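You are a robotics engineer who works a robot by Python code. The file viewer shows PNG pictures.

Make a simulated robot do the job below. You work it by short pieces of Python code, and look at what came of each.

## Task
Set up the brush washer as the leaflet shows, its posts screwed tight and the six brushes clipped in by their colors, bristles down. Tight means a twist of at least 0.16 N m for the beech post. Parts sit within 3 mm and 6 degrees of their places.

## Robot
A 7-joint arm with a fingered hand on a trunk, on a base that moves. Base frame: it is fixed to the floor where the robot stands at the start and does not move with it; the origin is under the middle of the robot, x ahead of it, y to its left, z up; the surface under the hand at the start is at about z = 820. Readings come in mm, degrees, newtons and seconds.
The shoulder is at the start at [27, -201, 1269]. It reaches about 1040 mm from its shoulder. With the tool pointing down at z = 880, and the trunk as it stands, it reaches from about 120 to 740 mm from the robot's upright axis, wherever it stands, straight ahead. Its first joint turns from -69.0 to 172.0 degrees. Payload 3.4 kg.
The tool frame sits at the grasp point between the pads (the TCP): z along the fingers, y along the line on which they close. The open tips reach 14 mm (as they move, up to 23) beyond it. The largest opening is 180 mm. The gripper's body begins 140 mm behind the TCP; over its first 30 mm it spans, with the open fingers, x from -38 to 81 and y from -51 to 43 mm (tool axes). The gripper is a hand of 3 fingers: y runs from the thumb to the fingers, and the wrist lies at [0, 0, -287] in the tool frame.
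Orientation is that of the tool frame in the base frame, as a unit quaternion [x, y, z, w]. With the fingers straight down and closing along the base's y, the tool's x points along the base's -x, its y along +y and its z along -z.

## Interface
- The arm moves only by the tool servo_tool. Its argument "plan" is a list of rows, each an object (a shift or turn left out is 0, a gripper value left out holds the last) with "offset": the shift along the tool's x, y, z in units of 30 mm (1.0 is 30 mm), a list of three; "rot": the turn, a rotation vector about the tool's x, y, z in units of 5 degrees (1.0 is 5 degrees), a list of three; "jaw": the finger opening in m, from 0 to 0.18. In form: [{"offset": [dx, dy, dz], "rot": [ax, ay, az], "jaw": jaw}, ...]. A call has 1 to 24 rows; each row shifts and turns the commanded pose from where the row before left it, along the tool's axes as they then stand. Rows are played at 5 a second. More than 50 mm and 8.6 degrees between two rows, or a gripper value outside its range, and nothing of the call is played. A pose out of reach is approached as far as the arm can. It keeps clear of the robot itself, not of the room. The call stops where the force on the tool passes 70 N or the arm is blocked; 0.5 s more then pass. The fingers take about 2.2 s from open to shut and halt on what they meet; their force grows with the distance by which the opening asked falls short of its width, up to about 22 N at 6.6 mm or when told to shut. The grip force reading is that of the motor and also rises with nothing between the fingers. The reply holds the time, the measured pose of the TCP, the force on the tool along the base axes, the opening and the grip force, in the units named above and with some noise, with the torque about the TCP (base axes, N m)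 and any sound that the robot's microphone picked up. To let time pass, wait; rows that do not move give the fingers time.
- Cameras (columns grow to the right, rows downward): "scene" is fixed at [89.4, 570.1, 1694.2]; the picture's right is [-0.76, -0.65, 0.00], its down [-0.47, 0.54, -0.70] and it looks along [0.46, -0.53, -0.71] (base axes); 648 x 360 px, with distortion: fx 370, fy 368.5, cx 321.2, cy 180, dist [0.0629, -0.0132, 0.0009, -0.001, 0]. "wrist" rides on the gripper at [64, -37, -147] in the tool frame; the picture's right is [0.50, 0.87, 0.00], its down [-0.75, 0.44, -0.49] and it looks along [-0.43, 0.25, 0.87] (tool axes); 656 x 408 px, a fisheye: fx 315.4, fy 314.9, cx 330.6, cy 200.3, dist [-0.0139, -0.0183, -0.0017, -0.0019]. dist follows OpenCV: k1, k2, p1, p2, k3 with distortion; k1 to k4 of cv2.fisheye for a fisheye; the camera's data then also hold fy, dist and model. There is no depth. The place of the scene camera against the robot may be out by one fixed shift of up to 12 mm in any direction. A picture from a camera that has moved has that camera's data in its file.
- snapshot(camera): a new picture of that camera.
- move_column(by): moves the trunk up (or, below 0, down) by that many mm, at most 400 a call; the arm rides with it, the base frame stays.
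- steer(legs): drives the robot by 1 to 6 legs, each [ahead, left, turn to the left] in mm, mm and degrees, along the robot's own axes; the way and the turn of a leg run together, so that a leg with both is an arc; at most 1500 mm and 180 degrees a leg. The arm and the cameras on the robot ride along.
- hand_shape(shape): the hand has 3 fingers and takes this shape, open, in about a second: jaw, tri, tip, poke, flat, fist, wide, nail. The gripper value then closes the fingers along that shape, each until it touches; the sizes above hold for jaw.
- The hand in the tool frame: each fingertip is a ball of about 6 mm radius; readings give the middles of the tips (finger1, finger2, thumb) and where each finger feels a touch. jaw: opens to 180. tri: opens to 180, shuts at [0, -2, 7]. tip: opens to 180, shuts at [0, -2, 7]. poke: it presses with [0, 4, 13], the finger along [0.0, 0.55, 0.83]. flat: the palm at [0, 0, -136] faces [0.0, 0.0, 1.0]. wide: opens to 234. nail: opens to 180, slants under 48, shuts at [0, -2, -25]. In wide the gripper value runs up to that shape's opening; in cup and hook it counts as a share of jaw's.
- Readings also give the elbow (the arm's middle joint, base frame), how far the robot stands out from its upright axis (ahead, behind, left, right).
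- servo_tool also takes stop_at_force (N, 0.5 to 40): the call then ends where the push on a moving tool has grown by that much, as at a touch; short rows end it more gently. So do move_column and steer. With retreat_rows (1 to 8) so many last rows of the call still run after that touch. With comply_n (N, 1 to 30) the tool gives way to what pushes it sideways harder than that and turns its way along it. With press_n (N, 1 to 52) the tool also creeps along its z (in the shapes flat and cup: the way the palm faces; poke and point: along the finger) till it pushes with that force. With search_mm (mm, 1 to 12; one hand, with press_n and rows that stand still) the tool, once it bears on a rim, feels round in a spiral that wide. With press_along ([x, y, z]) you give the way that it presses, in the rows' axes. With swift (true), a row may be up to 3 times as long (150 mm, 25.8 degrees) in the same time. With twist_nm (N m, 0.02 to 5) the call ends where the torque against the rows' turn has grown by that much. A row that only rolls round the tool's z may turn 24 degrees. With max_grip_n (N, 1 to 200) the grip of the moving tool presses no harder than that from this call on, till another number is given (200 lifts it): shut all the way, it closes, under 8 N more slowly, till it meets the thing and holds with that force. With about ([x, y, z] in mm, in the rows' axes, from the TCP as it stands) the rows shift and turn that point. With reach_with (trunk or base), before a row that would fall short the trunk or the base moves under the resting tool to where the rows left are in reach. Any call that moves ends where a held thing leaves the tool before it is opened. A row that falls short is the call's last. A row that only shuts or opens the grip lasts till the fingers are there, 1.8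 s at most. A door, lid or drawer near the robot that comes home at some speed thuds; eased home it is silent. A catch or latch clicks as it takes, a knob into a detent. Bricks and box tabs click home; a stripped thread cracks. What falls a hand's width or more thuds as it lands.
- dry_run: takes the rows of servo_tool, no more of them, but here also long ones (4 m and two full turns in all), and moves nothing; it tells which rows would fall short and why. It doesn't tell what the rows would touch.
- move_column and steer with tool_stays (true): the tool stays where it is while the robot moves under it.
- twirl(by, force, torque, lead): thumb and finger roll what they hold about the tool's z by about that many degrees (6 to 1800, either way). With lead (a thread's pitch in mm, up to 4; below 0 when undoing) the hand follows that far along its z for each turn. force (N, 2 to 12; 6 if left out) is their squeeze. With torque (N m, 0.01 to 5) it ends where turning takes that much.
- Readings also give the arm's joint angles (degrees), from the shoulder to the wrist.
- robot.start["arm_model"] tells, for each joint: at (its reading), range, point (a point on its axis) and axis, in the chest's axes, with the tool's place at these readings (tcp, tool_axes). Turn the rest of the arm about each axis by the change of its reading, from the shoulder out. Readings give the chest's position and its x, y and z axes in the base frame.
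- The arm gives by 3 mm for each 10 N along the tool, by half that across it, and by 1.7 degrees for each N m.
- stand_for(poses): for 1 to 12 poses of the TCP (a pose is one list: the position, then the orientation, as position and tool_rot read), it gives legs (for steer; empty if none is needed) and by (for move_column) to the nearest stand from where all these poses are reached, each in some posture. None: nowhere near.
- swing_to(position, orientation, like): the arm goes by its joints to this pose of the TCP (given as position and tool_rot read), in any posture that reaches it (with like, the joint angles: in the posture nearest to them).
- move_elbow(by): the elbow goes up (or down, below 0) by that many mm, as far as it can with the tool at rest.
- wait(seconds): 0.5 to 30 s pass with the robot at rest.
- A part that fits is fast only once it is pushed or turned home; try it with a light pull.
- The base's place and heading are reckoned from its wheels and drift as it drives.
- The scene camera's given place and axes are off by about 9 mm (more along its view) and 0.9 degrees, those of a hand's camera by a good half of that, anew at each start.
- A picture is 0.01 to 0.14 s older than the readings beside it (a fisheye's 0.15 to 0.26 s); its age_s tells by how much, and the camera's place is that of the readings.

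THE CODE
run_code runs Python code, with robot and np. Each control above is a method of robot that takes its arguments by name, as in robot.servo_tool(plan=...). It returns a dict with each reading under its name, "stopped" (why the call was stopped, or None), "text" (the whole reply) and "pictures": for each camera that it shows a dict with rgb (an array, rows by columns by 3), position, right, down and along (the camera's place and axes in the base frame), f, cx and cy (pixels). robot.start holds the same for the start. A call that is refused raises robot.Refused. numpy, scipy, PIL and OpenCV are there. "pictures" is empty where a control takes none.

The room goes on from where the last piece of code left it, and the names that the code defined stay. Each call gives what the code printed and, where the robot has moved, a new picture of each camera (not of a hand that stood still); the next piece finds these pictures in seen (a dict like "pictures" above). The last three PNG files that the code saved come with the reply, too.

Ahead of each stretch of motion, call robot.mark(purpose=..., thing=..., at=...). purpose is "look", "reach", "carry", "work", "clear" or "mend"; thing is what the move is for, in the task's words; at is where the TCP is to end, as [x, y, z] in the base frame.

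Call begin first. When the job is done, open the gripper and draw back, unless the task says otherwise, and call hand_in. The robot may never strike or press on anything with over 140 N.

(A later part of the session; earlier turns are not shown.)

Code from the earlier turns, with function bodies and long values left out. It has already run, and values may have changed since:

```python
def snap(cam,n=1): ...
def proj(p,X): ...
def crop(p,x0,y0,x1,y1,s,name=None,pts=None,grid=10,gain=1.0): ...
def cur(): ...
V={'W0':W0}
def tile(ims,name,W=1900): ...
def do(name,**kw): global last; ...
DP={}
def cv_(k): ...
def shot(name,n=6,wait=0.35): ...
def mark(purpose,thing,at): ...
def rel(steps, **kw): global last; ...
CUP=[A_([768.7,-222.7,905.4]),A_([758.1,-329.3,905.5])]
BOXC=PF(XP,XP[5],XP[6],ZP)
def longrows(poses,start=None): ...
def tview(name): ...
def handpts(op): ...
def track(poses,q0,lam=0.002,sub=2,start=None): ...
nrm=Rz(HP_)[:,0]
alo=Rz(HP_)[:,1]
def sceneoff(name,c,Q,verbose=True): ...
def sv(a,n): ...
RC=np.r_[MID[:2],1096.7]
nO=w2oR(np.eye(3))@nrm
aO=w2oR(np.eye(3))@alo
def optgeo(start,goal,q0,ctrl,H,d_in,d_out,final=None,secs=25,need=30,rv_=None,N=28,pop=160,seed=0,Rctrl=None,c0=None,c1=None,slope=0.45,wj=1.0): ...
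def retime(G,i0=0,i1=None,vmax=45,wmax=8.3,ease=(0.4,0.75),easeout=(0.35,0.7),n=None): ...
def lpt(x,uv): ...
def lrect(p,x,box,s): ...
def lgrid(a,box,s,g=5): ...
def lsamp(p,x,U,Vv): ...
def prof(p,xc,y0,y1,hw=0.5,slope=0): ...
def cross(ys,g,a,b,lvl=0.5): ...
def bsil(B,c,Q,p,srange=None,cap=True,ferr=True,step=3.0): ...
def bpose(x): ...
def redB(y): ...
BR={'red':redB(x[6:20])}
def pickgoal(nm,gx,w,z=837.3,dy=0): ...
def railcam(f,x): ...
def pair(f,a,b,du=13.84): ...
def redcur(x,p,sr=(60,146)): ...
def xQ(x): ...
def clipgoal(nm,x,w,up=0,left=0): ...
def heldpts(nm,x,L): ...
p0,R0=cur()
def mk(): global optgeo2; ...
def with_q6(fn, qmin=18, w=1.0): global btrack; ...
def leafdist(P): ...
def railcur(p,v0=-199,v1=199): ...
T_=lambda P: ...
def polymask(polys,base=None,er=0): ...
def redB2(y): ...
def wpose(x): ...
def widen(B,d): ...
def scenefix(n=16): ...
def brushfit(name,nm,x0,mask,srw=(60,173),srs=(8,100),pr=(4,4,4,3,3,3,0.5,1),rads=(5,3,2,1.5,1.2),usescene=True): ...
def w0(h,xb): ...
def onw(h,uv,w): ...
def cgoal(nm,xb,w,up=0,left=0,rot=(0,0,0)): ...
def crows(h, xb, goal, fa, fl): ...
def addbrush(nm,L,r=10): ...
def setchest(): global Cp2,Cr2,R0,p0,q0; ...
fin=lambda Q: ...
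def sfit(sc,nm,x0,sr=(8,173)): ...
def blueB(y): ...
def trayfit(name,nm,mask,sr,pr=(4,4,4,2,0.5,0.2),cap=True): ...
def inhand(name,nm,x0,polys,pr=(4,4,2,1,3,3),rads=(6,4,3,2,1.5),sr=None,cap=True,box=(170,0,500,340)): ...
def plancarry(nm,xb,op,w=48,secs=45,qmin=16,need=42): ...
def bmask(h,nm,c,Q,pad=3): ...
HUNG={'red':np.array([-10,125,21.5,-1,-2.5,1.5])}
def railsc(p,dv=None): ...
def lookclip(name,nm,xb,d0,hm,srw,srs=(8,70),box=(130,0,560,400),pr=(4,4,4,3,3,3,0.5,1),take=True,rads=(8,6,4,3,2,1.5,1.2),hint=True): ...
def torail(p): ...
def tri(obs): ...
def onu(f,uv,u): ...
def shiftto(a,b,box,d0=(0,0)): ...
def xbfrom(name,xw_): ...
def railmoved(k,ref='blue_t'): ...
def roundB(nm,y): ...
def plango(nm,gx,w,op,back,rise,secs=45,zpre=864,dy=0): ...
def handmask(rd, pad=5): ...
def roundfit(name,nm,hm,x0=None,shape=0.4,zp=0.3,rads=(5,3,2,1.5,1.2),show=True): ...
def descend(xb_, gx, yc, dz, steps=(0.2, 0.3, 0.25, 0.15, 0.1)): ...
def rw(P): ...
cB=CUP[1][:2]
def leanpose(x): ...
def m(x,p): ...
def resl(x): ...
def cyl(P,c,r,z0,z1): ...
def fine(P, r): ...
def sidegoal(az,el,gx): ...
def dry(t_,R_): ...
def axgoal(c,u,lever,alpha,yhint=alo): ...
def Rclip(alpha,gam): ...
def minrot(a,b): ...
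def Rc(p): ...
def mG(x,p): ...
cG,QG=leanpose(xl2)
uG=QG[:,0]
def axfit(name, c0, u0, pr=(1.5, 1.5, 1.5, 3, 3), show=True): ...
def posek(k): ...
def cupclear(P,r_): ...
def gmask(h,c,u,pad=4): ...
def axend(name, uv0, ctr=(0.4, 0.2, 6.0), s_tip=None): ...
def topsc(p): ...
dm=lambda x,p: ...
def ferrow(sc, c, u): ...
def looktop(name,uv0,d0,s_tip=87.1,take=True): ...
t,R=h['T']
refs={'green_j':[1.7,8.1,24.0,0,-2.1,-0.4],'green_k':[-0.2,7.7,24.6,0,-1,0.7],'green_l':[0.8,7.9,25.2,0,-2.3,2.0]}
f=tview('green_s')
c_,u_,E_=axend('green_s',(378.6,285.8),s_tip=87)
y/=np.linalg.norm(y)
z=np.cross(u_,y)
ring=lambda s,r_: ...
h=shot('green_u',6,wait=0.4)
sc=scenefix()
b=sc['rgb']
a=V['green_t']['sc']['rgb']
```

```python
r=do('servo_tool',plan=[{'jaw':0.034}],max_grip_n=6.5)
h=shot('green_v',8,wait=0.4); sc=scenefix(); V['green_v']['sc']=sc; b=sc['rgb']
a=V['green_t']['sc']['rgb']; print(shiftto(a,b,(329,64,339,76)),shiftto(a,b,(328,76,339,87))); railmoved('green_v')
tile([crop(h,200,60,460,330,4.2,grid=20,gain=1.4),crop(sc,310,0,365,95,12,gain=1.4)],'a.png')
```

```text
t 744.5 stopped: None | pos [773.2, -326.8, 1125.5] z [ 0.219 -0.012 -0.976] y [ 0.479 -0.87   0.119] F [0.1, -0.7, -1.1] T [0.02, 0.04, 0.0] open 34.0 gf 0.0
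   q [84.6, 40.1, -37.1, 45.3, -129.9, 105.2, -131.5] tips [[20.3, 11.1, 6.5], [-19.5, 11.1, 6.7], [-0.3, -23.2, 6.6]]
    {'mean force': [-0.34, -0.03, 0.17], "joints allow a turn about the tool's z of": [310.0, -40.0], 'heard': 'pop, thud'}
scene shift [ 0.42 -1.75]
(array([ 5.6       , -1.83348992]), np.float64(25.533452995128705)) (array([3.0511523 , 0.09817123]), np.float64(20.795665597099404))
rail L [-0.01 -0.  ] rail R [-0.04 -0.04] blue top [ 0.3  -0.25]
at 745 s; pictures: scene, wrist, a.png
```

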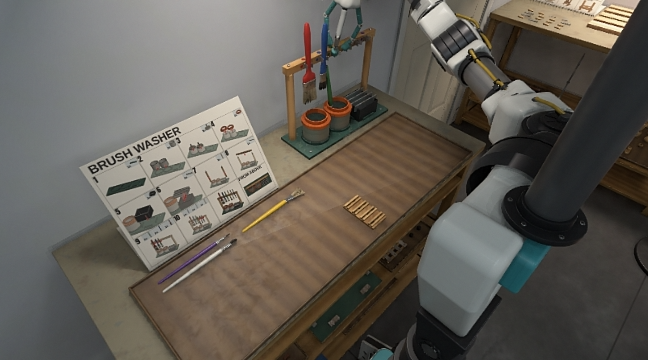

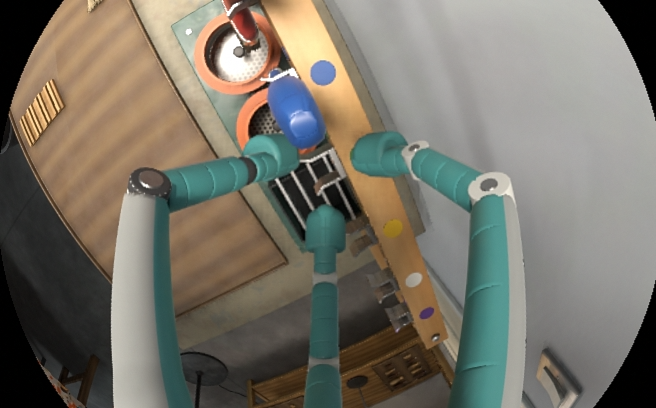

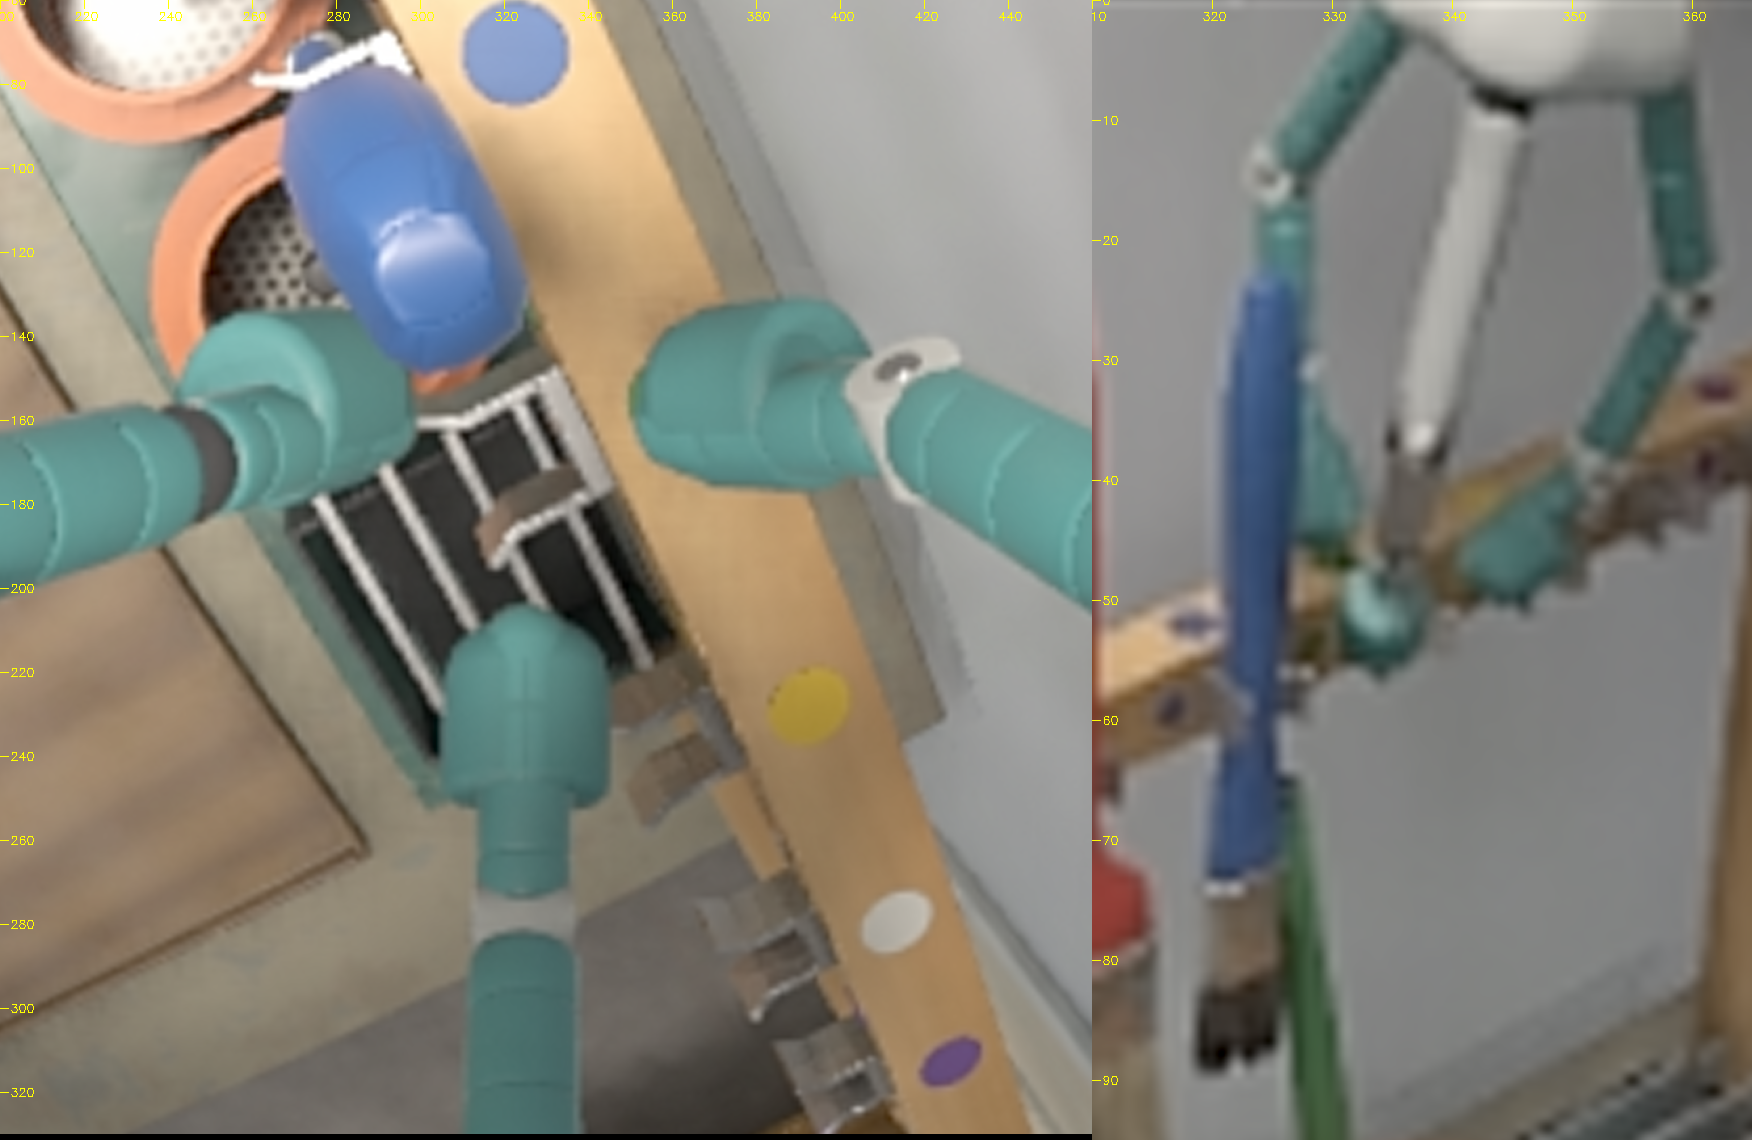

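```python
import inspect
r=do('wait',seconds=2)
print(r['text'])
```

```text
t 747.1 stopped: None | pos [773.1, -326.9, 1125.5] z [ 0.219 -0.012 -0.976] y [ 0.479 -0.87   0.119] F [-0.1, -0.3, -0.1] T [-0.03, 0.0, 0.04] open 34.1 gf 0.0
   q [84.6, 40.1, -37.1, 45.3, -129.9, 105.2, -131.5] tips [[20.3, 11.1, 6.5], [-19.5, 11.1, 6.7], [-0.3, -23.2, 6.6]]
    {'mean force': [0.05, -0.08, -0.2]}
time_s: 747.1
position: [773.1, -326.9, 1125.5]
tool_rot: [0.961, 0.253, 0.105, 0.034]
force: [-0.1, -0.3, -0.1]
mean force: [0.05, -0.08, -0.2]
wrist_torque: [-0.03, 0.0, 0.04]
opening: 34.1
gripper_force: 0.0
shape: tip
fingertips: [[20.3, 11.1, 6.5], [-19.5, 11.1, 6.7], [-0.3, -23.2, 6.6]]
joint angles: [84.6, 40.1, -37.1, 45.3, -129.9, 105.2, -131.5]
elbow: [380.7, -285.1, 1261.0]
trunk travel left (down, up): [-379.0, 163.0]
robot x, y, heading: [82.4, 173.3, -4.6]
stands out: [784.0, 282.0, 252.0, 554.0]
chest position: [93.9, 164.5, 1273.0]
chest axes: [[0.9966, -0.0778, -0.0257], [0.078, 0.9969, 0.0053], [0.0252, -0.0073, 0.9997]]
at 747 s; pictures: scene, wrist
```

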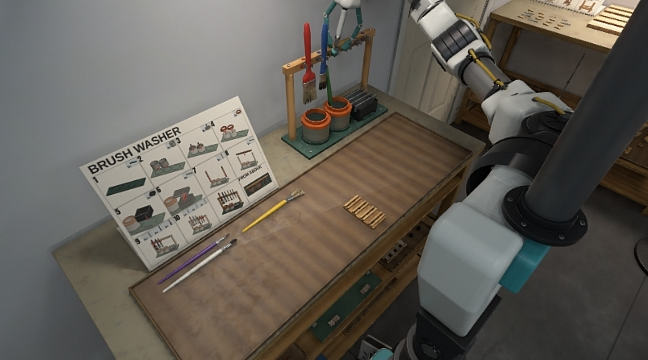

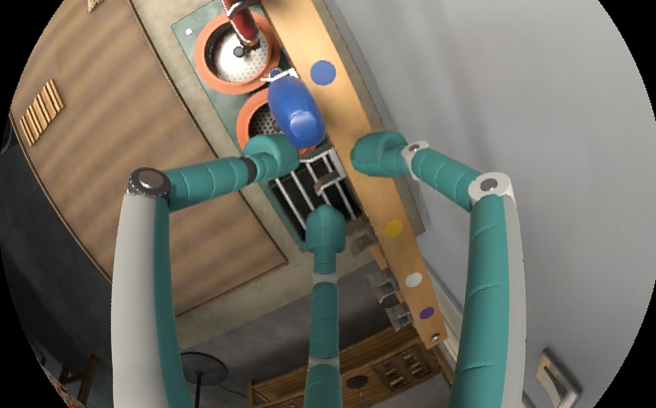

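```python
ps=snap('scene',10); V['sc_g2']=ps
pw=shot('g2_w')
tile([crop(ps,285,0,385,150,8,gain=1.3),crop(V['g2_w'],200,0,400,260,5,gain=1.3)],'a.png')
```

```text
at 747 s; pictures: a.png
```

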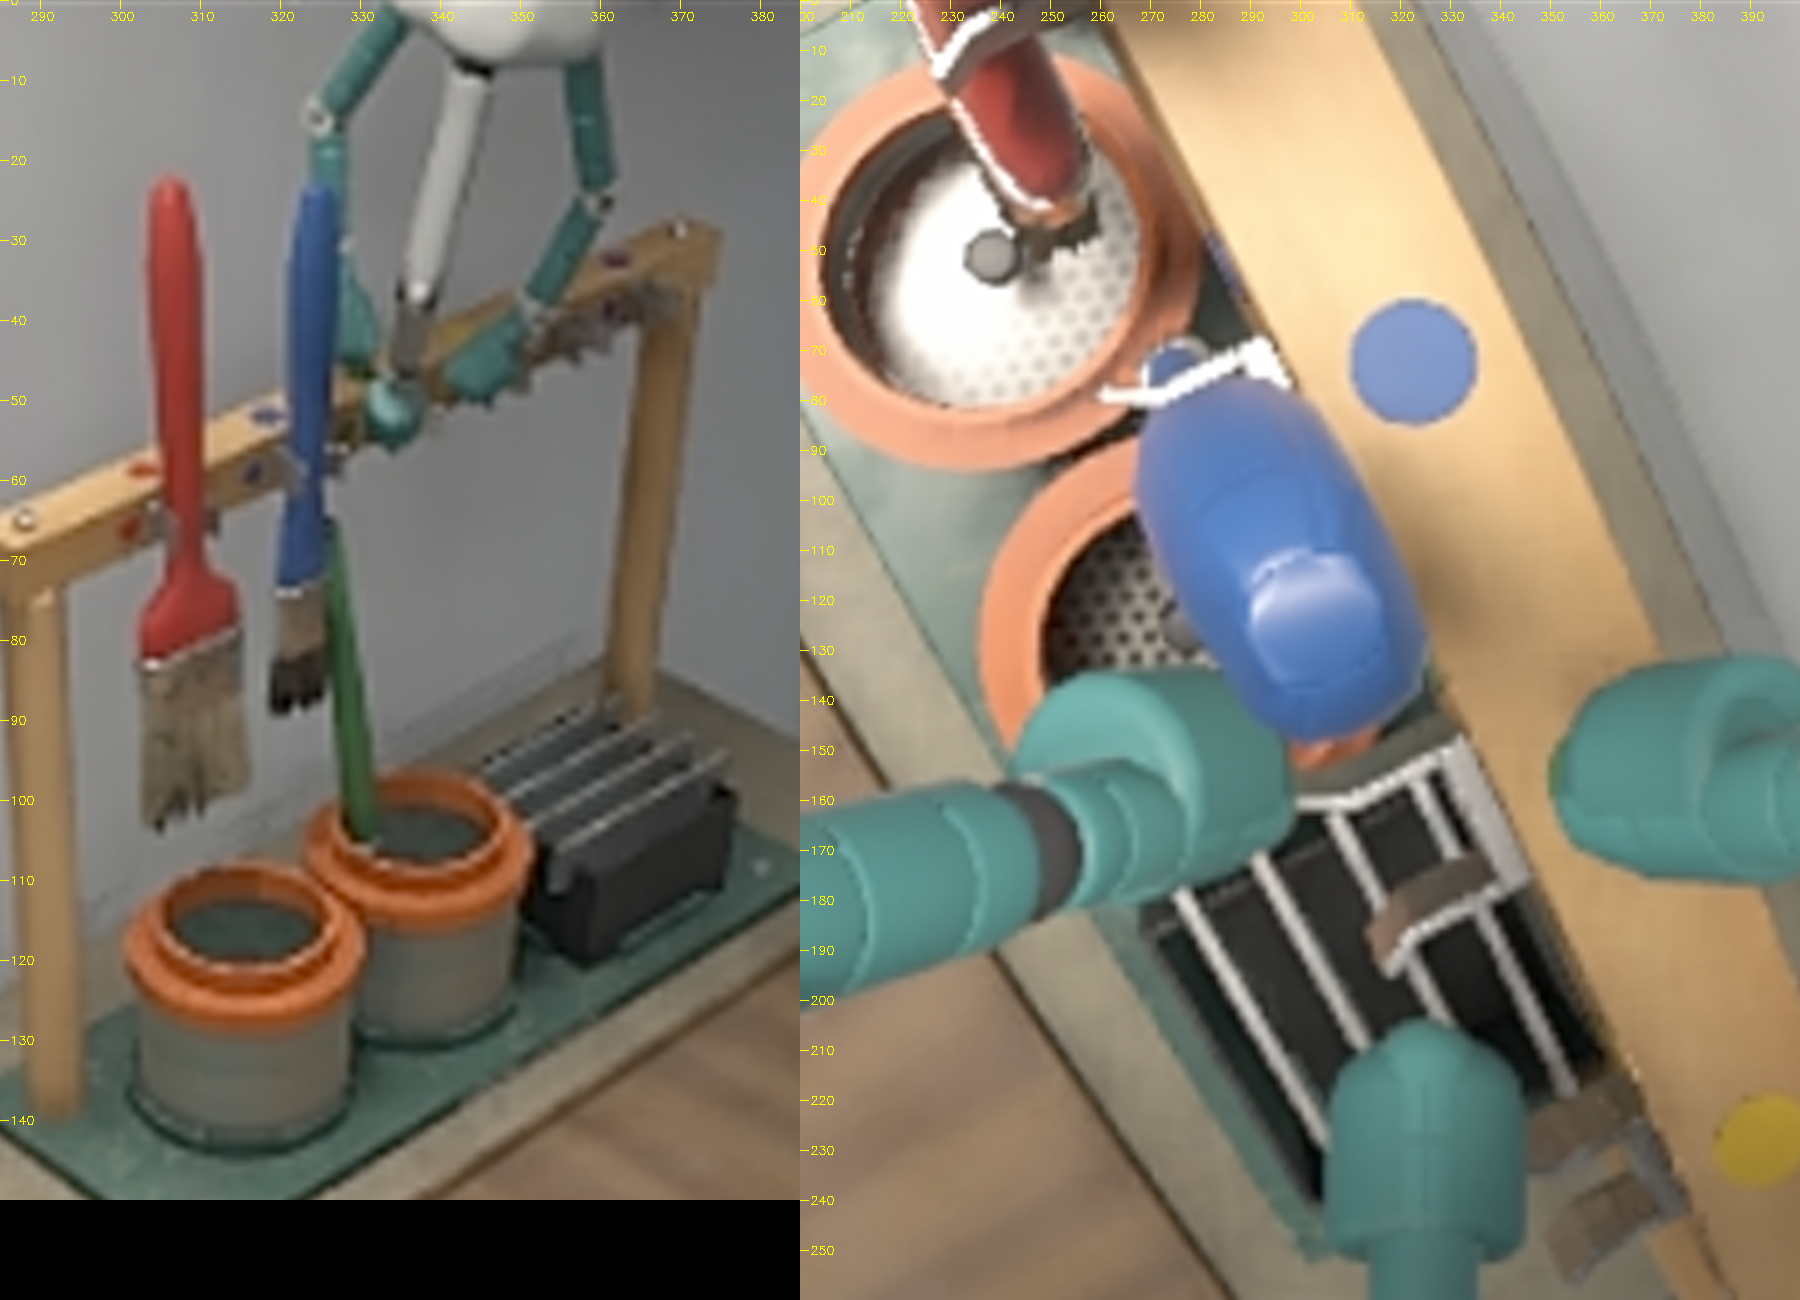

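```python
tile([crop(V[k],230,90,430,290,3,gain=1.3,grid=20) for k in ('green_k','green_l','green_m','green_s','green_t','green_u','green_v','blue_s','blue_t')],'a.png')
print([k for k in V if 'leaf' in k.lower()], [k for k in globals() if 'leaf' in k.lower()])
import os; print(os.getcwd(), os.listdir('.')[:50])
```

```text
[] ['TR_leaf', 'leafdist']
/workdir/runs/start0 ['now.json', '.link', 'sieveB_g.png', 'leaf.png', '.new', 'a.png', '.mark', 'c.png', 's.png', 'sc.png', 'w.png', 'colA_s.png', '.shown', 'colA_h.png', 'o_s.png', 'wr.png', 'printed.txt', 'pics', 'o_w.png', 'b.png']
at 747 s; pictures: a.png
```

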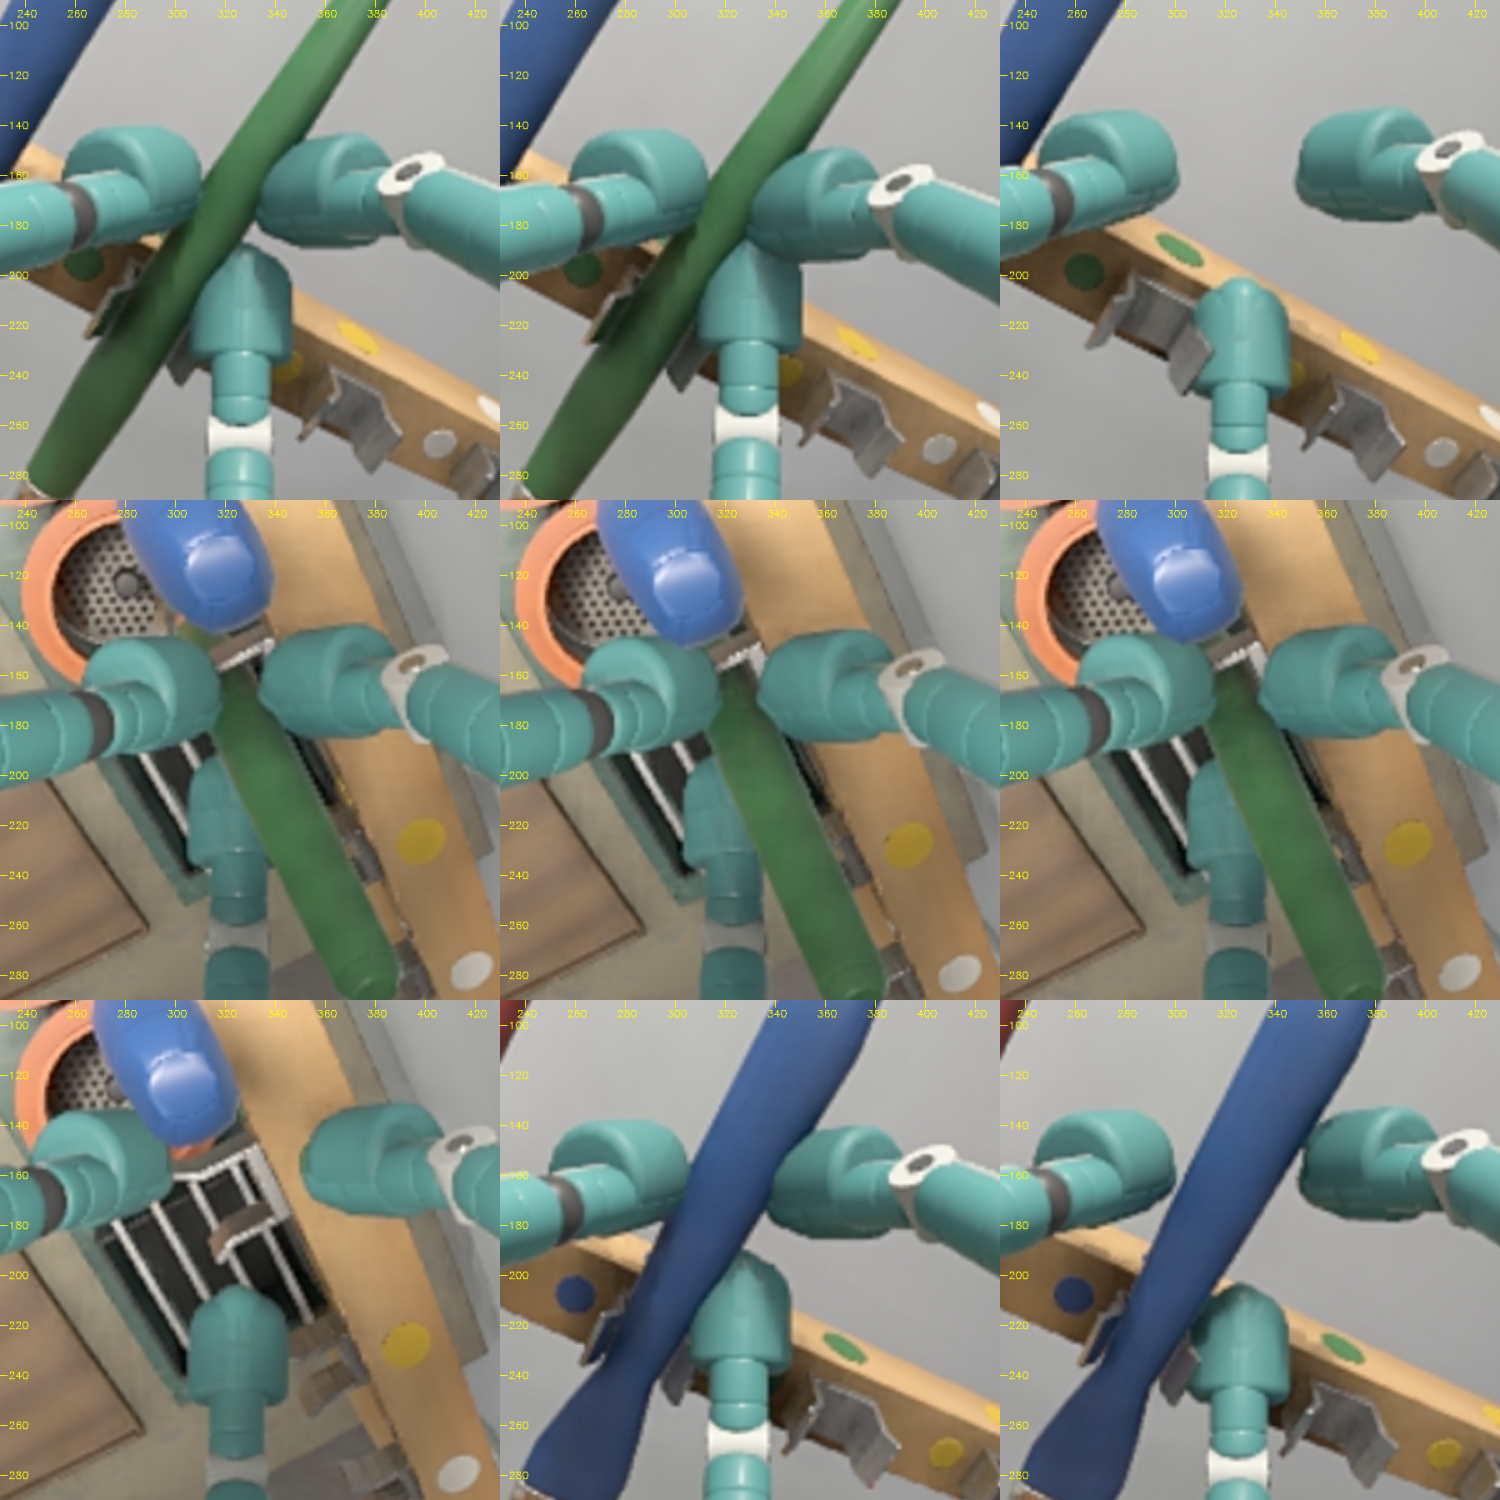

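View /workdir/runs/start0/leaf.png

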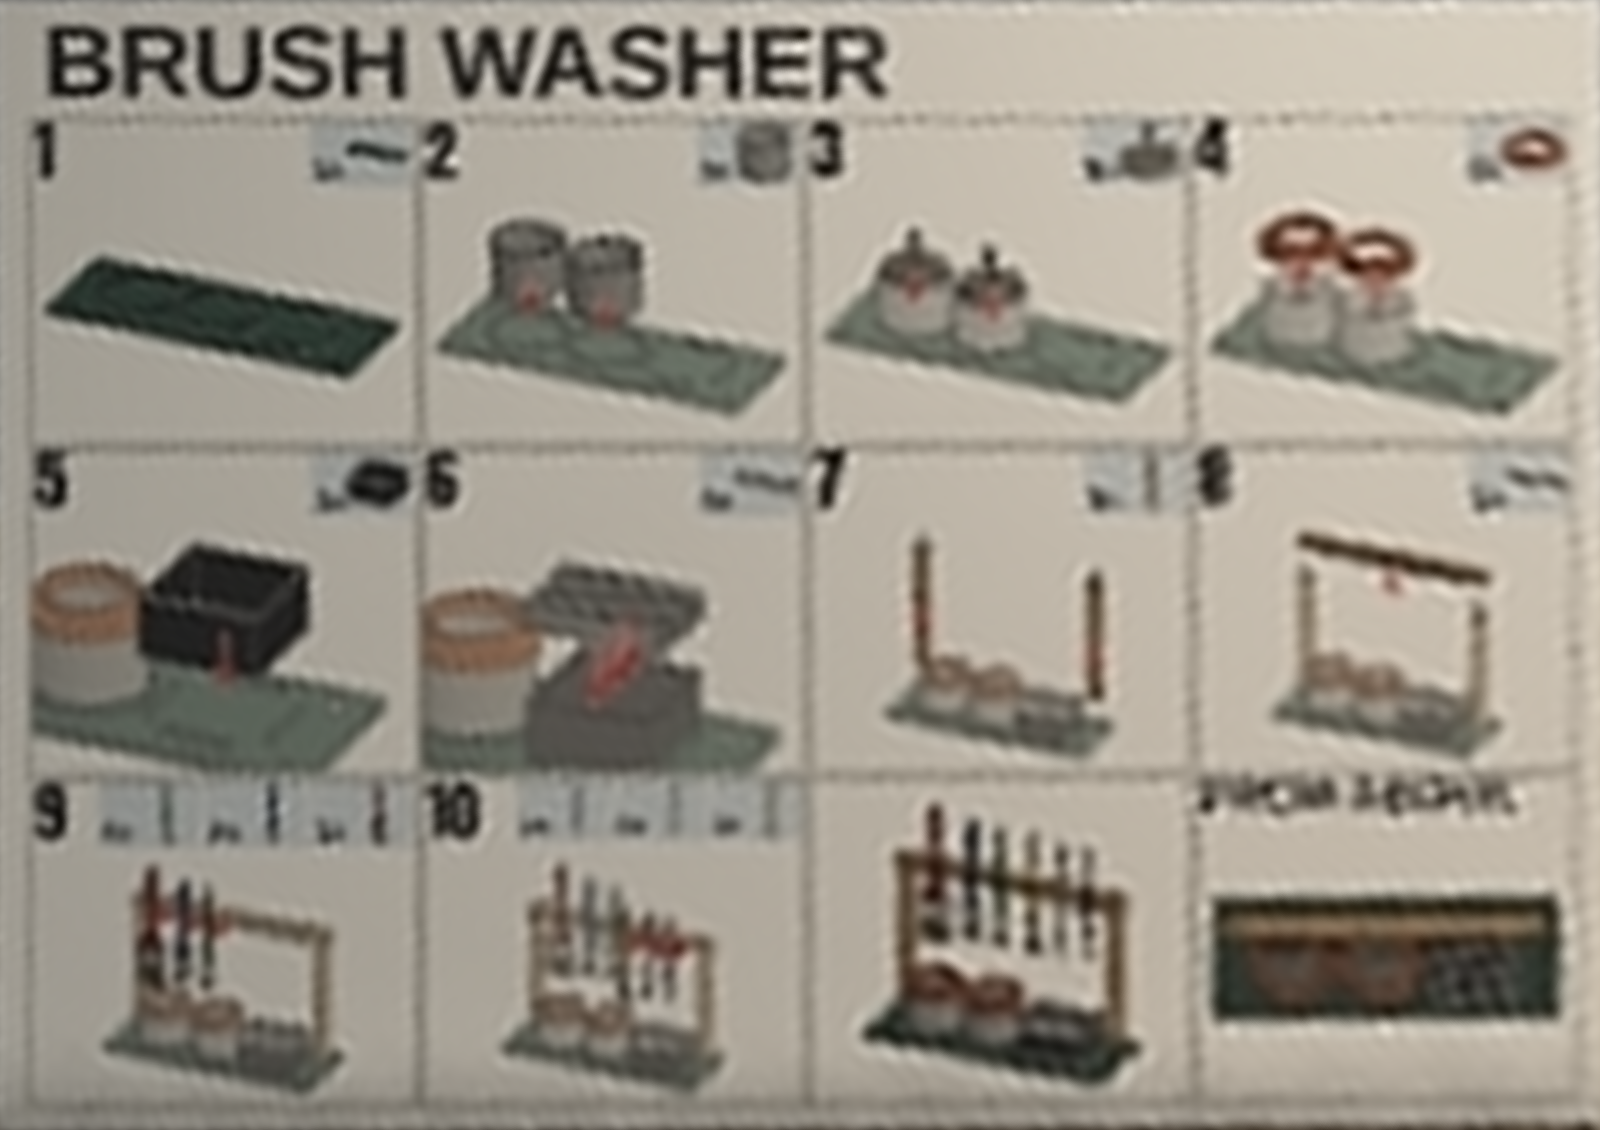

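```python
print([k for k in V if V[k]['rgb'].shape[0]==360][-20:])
print(RC,nrm,alo,cB,CUP,BOXC,nO,aO)
tile([crop(V['g2_w'],290,100,350,160,14,gain=1.6),crop(V['sc_g2'],310,50,350,115,14,gain=1.5,grid=5)],'a.png')
```

```text
['sc_g2']
[ 802.05 -341.6  1096.7 ] [ 0.99514186 -0.09845136 -0.        ] [0.09845136 0.99514186 0.        ] [ 758.1 -329.3] [array([ 768.5, -223.5,  905.4]), array([ 758.1, -329.3,  905.5])] [ 746.71215785 -445.46941962  830.7       ] [ 0.99536154 -0.09620503  0.        ] [0.09620503 0.99536154 0.        ]
at 747 s; pictures: a.png
```

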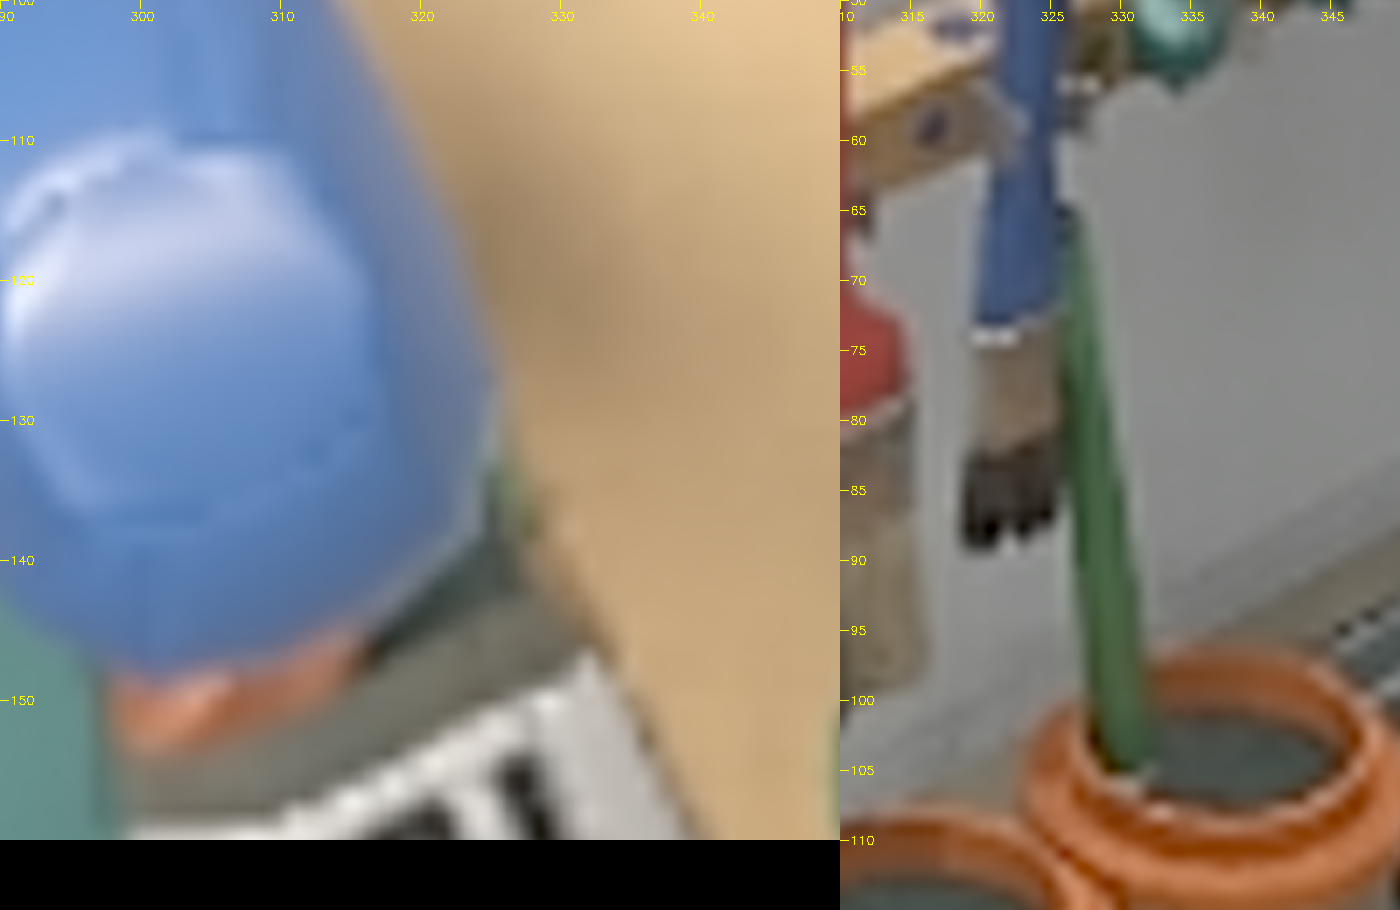

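```python
print('earlier',cG,uG,'tip',cG-uG*110)
sc=scenefix(24); print(sc['position'],V['green_a']['sc']['position']); sc['position']=np.array(V['green_a']['sc']['position'])
V['sc_g3']=sc
tipz=(cG-uG*110)[2]
from scipy.optimize import least_squares as LS
def gp(x):
    az,le=np.radians(x[2:4]); u=np.array([np.sin(le)*np.cos(az),np.sin(le)*np.sin(az),np.cos(le)]); return np.array([x[0],x[1],tipz])+u*110,u
def lined(uv,a,b): d=(b-a)/np.linalg.norm(b-a); return np.cross(d,uv-a)
for az0 in (-60,0,45,90,130):
    def res(x):
        c,u=gp(x); top=proj(sc,c+u*110)[0]; fe=proj(sc,c-u*53.6)[0]
        return np.r_[top-[325.7,64.3],fe-[330.4,106.2]]
    s=LS(res,[760,-320,az0,15]); c,u=gp(s.x); P=c+np.outer(np.arange(-110,110,2),u)
    print(s.x.round(1),s.fun.round(2),'tip rad',np.linalg.norm(s.x[:2]-cB).round(1),'top',rw(c+u*110),'clear',cupclear(P[:40],6.5))
```

```text
earlier [ 722.44445749 -333.70496232  934.87006036] [-0.64163975  0.14294175  0.7535689 ] tip [ 793.02483003 -349.42855461  851.97748133]
scene shift [ 0.43 -1.82]
[  84.20682068  560.26243645 1670.47220151] [  84.43635324  560.10399314 1670.73283157]
[ 768.3 -313.7 -132.3   -7.2] [-0. -0. -0. -0.] tip rad 18.7 top [  19.7   46.7 1070.2] clear (np.float64(5.7), np.float64(11.8), np.float64(1.8))
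[ 768.3 -313.7   47.7    7.2] [ 0. -0.  0. -0.] tip rad 18.7 top [  19.7   46.7 1070.2] clear (np.float64(5.7), np.float64(11.8), np.float64(1.8))
[ 768.3 -313.7   47.7    7.2] [ 0. -0. -0.  0.] tip rad 18.7 top [  19.7   46.7 1070.2] clear (np.float64(5.7), np.float64(11.8), np.float64(1.8))
[ 768.3 -313.7   47.7    7.2] [ 0. -0.  0. -0.] tip rad 18.7 top [  19.7   46.7 1070.2] clear (np.float64(5.7), np.float64(11.8), np.float64(1.8))
[ 768.3 -313.7   47.7    7.2] [ 0.  0. -0.  0.] tip rad 18.7 top [  19.7   46.7 1070.2] clear (np.float64(5.7), np.float64(11.8), np.float64(1.8))
at 747 s; pictures: none, as the robot has not moved
```

```python
DP['g2_w']=DP.get('green_u',DP.get('green_t')); print(DP['g2_w'])
h=cv_('g2_w'); print('cam',rw(h['position']),'tcp',rw(h['T'][0]))
c,u=gp(s.x); y=np.cross(u,[1,0,0]); y/=np.linalg.norm(y); Q=np.stack([u,y,np.cross(u,y)],1); cG2,uG2,QG2=c,u,Q
cb,Qb=wpose(HUNG['blue'])
tile([crop(h,240,60,370,190,7,gain=1.5,pts=proj(h,np.vstack(bsil(BR['green'],c,Q,h,srange=(6,160),step=4)+topsc(h)))),crop(sc,295,10,350,115,9,gain=1.4,pts=proj(sc,np.vstack(bsil(BR['green'],c,Q,sc,srange=(6,160),step=6)+bsil(BR['blue'],cb,Qb,sc,step=6))))],'a.png')
print(HUNG,BR['blue'])
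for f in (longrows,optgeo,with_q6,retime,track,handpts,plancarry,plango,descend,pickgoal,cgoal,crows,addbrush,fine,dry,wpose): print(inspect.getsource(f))
```

```text
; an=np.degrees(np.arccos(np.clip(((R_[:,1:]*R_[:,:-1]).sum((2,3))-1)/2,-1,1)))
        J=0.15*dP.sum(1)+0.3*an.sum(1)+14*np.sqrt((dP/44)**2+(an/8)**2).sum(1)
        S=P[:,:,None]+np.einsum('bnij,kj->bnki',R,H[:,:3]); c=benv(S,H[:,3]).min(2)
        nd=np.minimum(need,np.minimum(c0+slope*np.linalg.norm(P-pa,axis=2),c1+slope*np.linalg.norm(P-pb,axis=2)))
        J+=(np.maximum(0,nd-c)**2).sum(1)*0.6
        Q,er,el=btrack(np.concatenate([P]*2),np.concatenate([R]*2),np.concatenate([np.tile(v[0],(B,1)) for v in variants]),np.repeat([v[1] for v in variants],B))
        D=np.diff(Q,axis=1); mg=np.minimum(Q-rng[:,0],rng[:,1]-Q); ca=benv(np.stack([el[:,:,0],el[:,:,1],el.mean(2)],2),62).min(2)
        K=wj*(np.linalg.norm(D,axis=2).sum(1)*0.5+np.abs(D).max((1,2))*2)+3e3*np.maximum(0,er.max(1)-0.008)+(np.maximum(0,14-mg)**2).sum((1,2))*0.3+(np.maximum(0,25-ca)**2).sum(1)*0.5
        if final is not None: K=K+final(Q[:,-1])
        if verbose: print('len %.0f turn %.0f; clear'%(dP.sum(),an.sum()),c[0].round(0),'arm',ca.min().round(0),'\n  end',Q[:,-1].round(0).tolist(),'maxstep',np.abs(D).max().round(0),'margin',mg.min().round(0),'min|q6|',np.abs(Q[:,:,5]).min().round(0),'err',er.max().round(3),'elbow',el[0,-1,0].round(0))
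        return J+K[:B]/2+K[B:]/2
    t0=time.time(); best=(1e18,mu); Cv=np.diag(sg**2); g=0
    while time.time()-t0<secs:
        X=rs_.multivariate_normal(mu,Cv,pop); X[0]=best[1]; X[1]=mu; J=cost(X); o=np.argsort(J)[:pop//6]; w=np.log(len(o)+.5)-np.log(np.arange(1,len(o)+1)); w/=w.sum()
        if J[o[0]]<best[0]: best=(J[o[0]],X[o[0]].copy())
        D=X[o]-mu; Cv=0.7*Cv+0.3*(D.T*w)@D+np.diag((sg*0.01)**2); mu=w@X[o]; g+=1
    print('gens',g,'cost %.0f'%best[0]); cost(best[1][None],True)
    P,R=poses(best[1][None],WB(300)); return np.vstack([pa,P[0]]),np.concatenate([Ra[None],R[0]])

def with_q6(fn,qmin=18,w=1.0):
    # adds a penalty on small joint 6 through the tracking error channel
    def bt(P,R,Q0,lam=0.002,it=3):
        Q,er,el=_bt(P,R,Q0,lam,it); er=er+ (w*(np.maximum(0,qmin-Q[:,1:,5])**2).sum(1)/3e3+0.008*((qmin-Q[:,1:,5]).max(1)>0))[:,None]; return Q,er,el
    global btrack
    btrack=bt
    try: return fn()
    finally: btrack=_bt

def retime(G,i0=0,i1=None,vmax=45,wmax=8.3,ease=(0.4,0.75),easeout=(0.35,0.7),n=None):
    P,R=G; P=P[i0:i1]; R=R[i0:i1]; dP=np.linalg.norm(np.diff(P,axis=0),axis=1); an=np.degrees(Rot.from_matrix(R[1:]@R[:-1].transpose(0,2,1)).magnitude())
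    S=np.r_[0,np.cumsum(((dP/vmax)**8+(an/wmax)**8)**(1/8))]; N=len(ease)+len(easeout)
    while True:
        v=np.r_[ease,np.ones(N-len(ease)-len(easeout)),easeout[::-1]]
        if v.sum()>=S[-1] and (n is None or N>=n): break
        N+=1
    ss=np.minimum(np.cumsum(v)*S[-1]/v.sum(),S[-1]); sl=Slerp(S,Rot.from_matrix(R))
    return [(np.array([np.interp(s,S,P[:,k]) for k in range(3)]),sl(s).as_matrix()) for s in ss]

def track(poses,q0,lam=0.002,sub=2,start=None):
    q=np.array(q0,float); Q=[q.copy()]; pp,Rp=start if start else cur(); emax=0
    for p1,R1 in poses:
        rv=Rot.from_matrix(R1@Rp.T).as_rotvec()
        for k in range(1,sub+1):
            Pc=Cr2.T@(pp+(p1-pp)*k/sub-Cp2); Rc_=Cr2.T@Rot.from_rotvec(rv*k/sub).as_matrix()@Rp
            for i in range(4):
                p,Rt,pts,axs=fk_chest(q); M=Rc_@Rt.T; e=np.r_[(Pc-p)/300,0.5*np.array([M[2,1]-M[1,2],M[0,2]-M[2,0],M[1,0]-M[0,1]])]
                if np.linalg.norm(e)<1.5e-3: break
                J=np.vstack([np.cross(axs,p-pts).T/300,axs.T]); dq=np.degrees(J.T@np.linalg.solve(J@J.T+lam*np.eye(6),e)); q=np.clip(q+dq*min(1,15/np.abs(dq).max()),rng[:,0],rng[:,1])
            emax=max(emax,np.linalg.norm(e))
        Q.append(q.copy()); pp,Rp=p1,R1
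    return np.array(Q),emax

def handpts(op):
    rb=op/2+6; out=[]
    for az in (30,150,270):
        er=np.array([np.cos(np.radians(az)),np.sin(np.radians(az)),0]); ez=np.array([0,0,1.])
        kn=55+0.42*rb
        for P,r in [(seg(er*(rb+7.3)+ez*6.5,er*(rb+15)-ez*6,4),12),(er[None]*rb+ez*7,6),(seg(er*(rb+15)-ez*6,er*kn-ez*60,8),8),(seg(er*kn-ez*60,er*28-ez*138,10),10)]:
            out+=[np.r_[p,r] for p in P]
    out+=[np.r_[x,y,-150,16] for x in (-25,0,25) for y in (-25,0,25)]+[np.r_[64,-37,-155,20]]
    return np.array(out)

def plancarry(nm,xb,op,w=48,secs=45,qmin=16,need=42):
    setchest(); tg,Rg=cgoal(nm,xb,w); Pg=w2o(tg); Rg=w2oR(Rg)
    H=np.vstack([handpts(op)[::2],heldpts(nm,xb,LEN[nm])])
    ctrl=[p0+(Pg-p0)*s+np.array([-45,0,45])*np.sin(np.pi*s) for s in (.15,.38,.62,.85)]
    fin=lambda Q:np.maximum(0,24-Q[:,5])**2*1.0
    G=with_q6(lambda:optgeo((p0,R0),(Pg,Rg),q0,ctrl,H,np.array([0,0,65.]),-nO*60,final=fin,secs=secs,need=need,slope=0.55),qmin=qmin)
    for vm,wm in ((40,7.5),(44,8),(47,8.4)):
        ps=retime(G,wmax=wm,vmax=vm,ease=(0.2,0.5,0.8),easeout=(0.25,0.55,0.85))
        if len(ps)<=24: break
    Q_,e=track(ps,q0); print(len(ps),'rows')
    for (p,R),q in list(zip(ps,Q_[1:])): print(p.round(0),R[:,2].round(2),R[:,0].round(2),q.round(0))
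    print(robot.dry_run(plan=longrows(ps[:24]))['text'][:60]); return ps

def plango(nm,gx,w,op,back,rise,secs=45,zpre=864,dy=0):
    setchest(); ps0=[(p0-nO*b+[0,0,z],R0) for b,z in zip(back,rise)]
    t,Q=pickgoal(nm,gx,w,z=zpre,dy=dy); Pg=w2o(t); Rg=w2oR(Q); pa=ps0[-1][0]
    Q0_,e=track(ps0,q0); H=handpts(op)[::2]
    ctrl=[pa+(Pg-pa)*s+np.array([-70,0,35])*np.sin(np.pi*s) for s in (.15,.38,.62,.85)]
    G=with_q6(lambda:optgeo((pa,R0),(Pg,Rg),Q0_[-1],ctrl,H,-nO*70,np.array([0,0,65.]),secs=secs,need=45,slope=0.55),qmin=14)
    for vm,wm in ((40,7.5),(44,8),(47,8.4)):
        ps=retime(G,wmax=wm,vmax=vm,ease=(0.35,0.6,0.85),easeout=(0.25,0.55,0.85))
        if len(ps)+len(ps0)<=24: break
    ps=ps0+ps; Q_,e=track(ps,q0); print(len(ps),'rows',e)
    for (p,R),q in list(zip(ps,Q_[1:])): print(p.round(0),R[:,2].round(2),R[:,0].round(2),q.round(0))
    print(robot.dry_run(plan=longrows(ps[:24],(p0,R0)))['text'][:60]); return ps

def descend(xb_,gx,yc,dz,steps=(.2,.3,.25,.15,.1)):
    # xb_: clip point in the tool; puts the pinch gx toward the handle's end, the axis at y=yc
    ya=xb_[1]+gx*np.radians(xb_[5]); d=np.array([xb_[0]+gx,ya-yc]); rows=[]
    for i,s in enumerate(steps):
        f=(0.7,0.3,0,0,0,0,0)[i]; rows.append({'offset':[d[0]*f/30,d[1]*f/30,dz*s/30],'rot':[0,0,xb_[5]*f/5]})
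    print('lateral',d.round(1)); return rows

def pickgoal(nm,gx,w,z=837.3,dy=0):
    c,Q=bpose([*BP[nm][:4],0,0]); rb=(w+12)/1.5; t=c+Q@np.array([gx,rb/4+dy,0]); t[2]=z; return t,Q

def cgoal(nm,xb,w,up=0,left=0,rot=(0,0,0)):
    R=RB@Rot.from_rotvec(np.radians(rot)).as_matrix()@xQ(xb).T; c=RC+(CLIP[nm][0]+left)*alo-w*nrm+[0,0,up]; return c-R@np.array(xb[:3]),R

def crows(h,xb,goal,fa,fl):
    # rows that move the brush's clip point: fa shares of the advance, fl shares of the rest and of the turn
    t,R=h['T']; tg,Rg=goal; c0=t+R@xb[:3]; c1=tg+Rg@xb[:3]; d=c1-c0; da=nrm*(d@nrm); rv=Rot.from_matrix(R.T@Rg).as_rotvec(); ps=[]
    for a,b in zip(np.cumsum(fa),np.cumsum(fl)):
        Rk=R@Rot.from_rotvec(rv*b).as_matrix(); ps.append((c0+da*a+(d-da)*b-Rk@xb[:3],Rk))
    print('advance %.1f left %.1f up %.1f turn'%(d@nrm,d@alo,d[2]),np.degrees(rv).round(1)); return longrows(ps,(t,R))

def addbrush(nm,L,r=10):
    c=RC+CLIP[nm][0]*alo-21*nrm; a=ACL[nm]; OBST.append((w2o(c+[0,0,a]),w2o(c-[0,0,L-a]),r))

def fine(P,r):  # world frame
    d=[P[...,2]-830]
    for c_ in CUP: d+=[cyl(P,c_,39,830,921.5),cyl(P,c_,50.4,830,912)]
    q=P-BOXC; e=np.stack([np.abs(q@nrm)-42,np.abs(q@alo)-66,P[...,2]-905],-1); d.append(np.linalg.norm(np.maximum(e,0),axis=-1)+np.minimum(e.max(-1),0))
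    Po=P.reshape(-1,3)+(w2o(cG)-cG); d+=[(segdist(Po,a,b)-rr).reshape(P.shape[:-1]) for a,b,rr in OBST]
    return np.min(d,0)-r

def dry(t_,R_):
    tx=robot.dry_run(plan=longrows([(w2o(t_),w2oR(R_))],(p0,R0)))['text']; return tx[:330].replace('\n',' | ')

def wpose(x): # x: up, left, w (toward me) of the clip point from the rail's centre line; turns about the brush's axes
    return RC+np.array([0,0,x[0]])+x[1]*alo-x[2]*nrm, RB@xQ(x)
at 747 s; pictures: a.png
```

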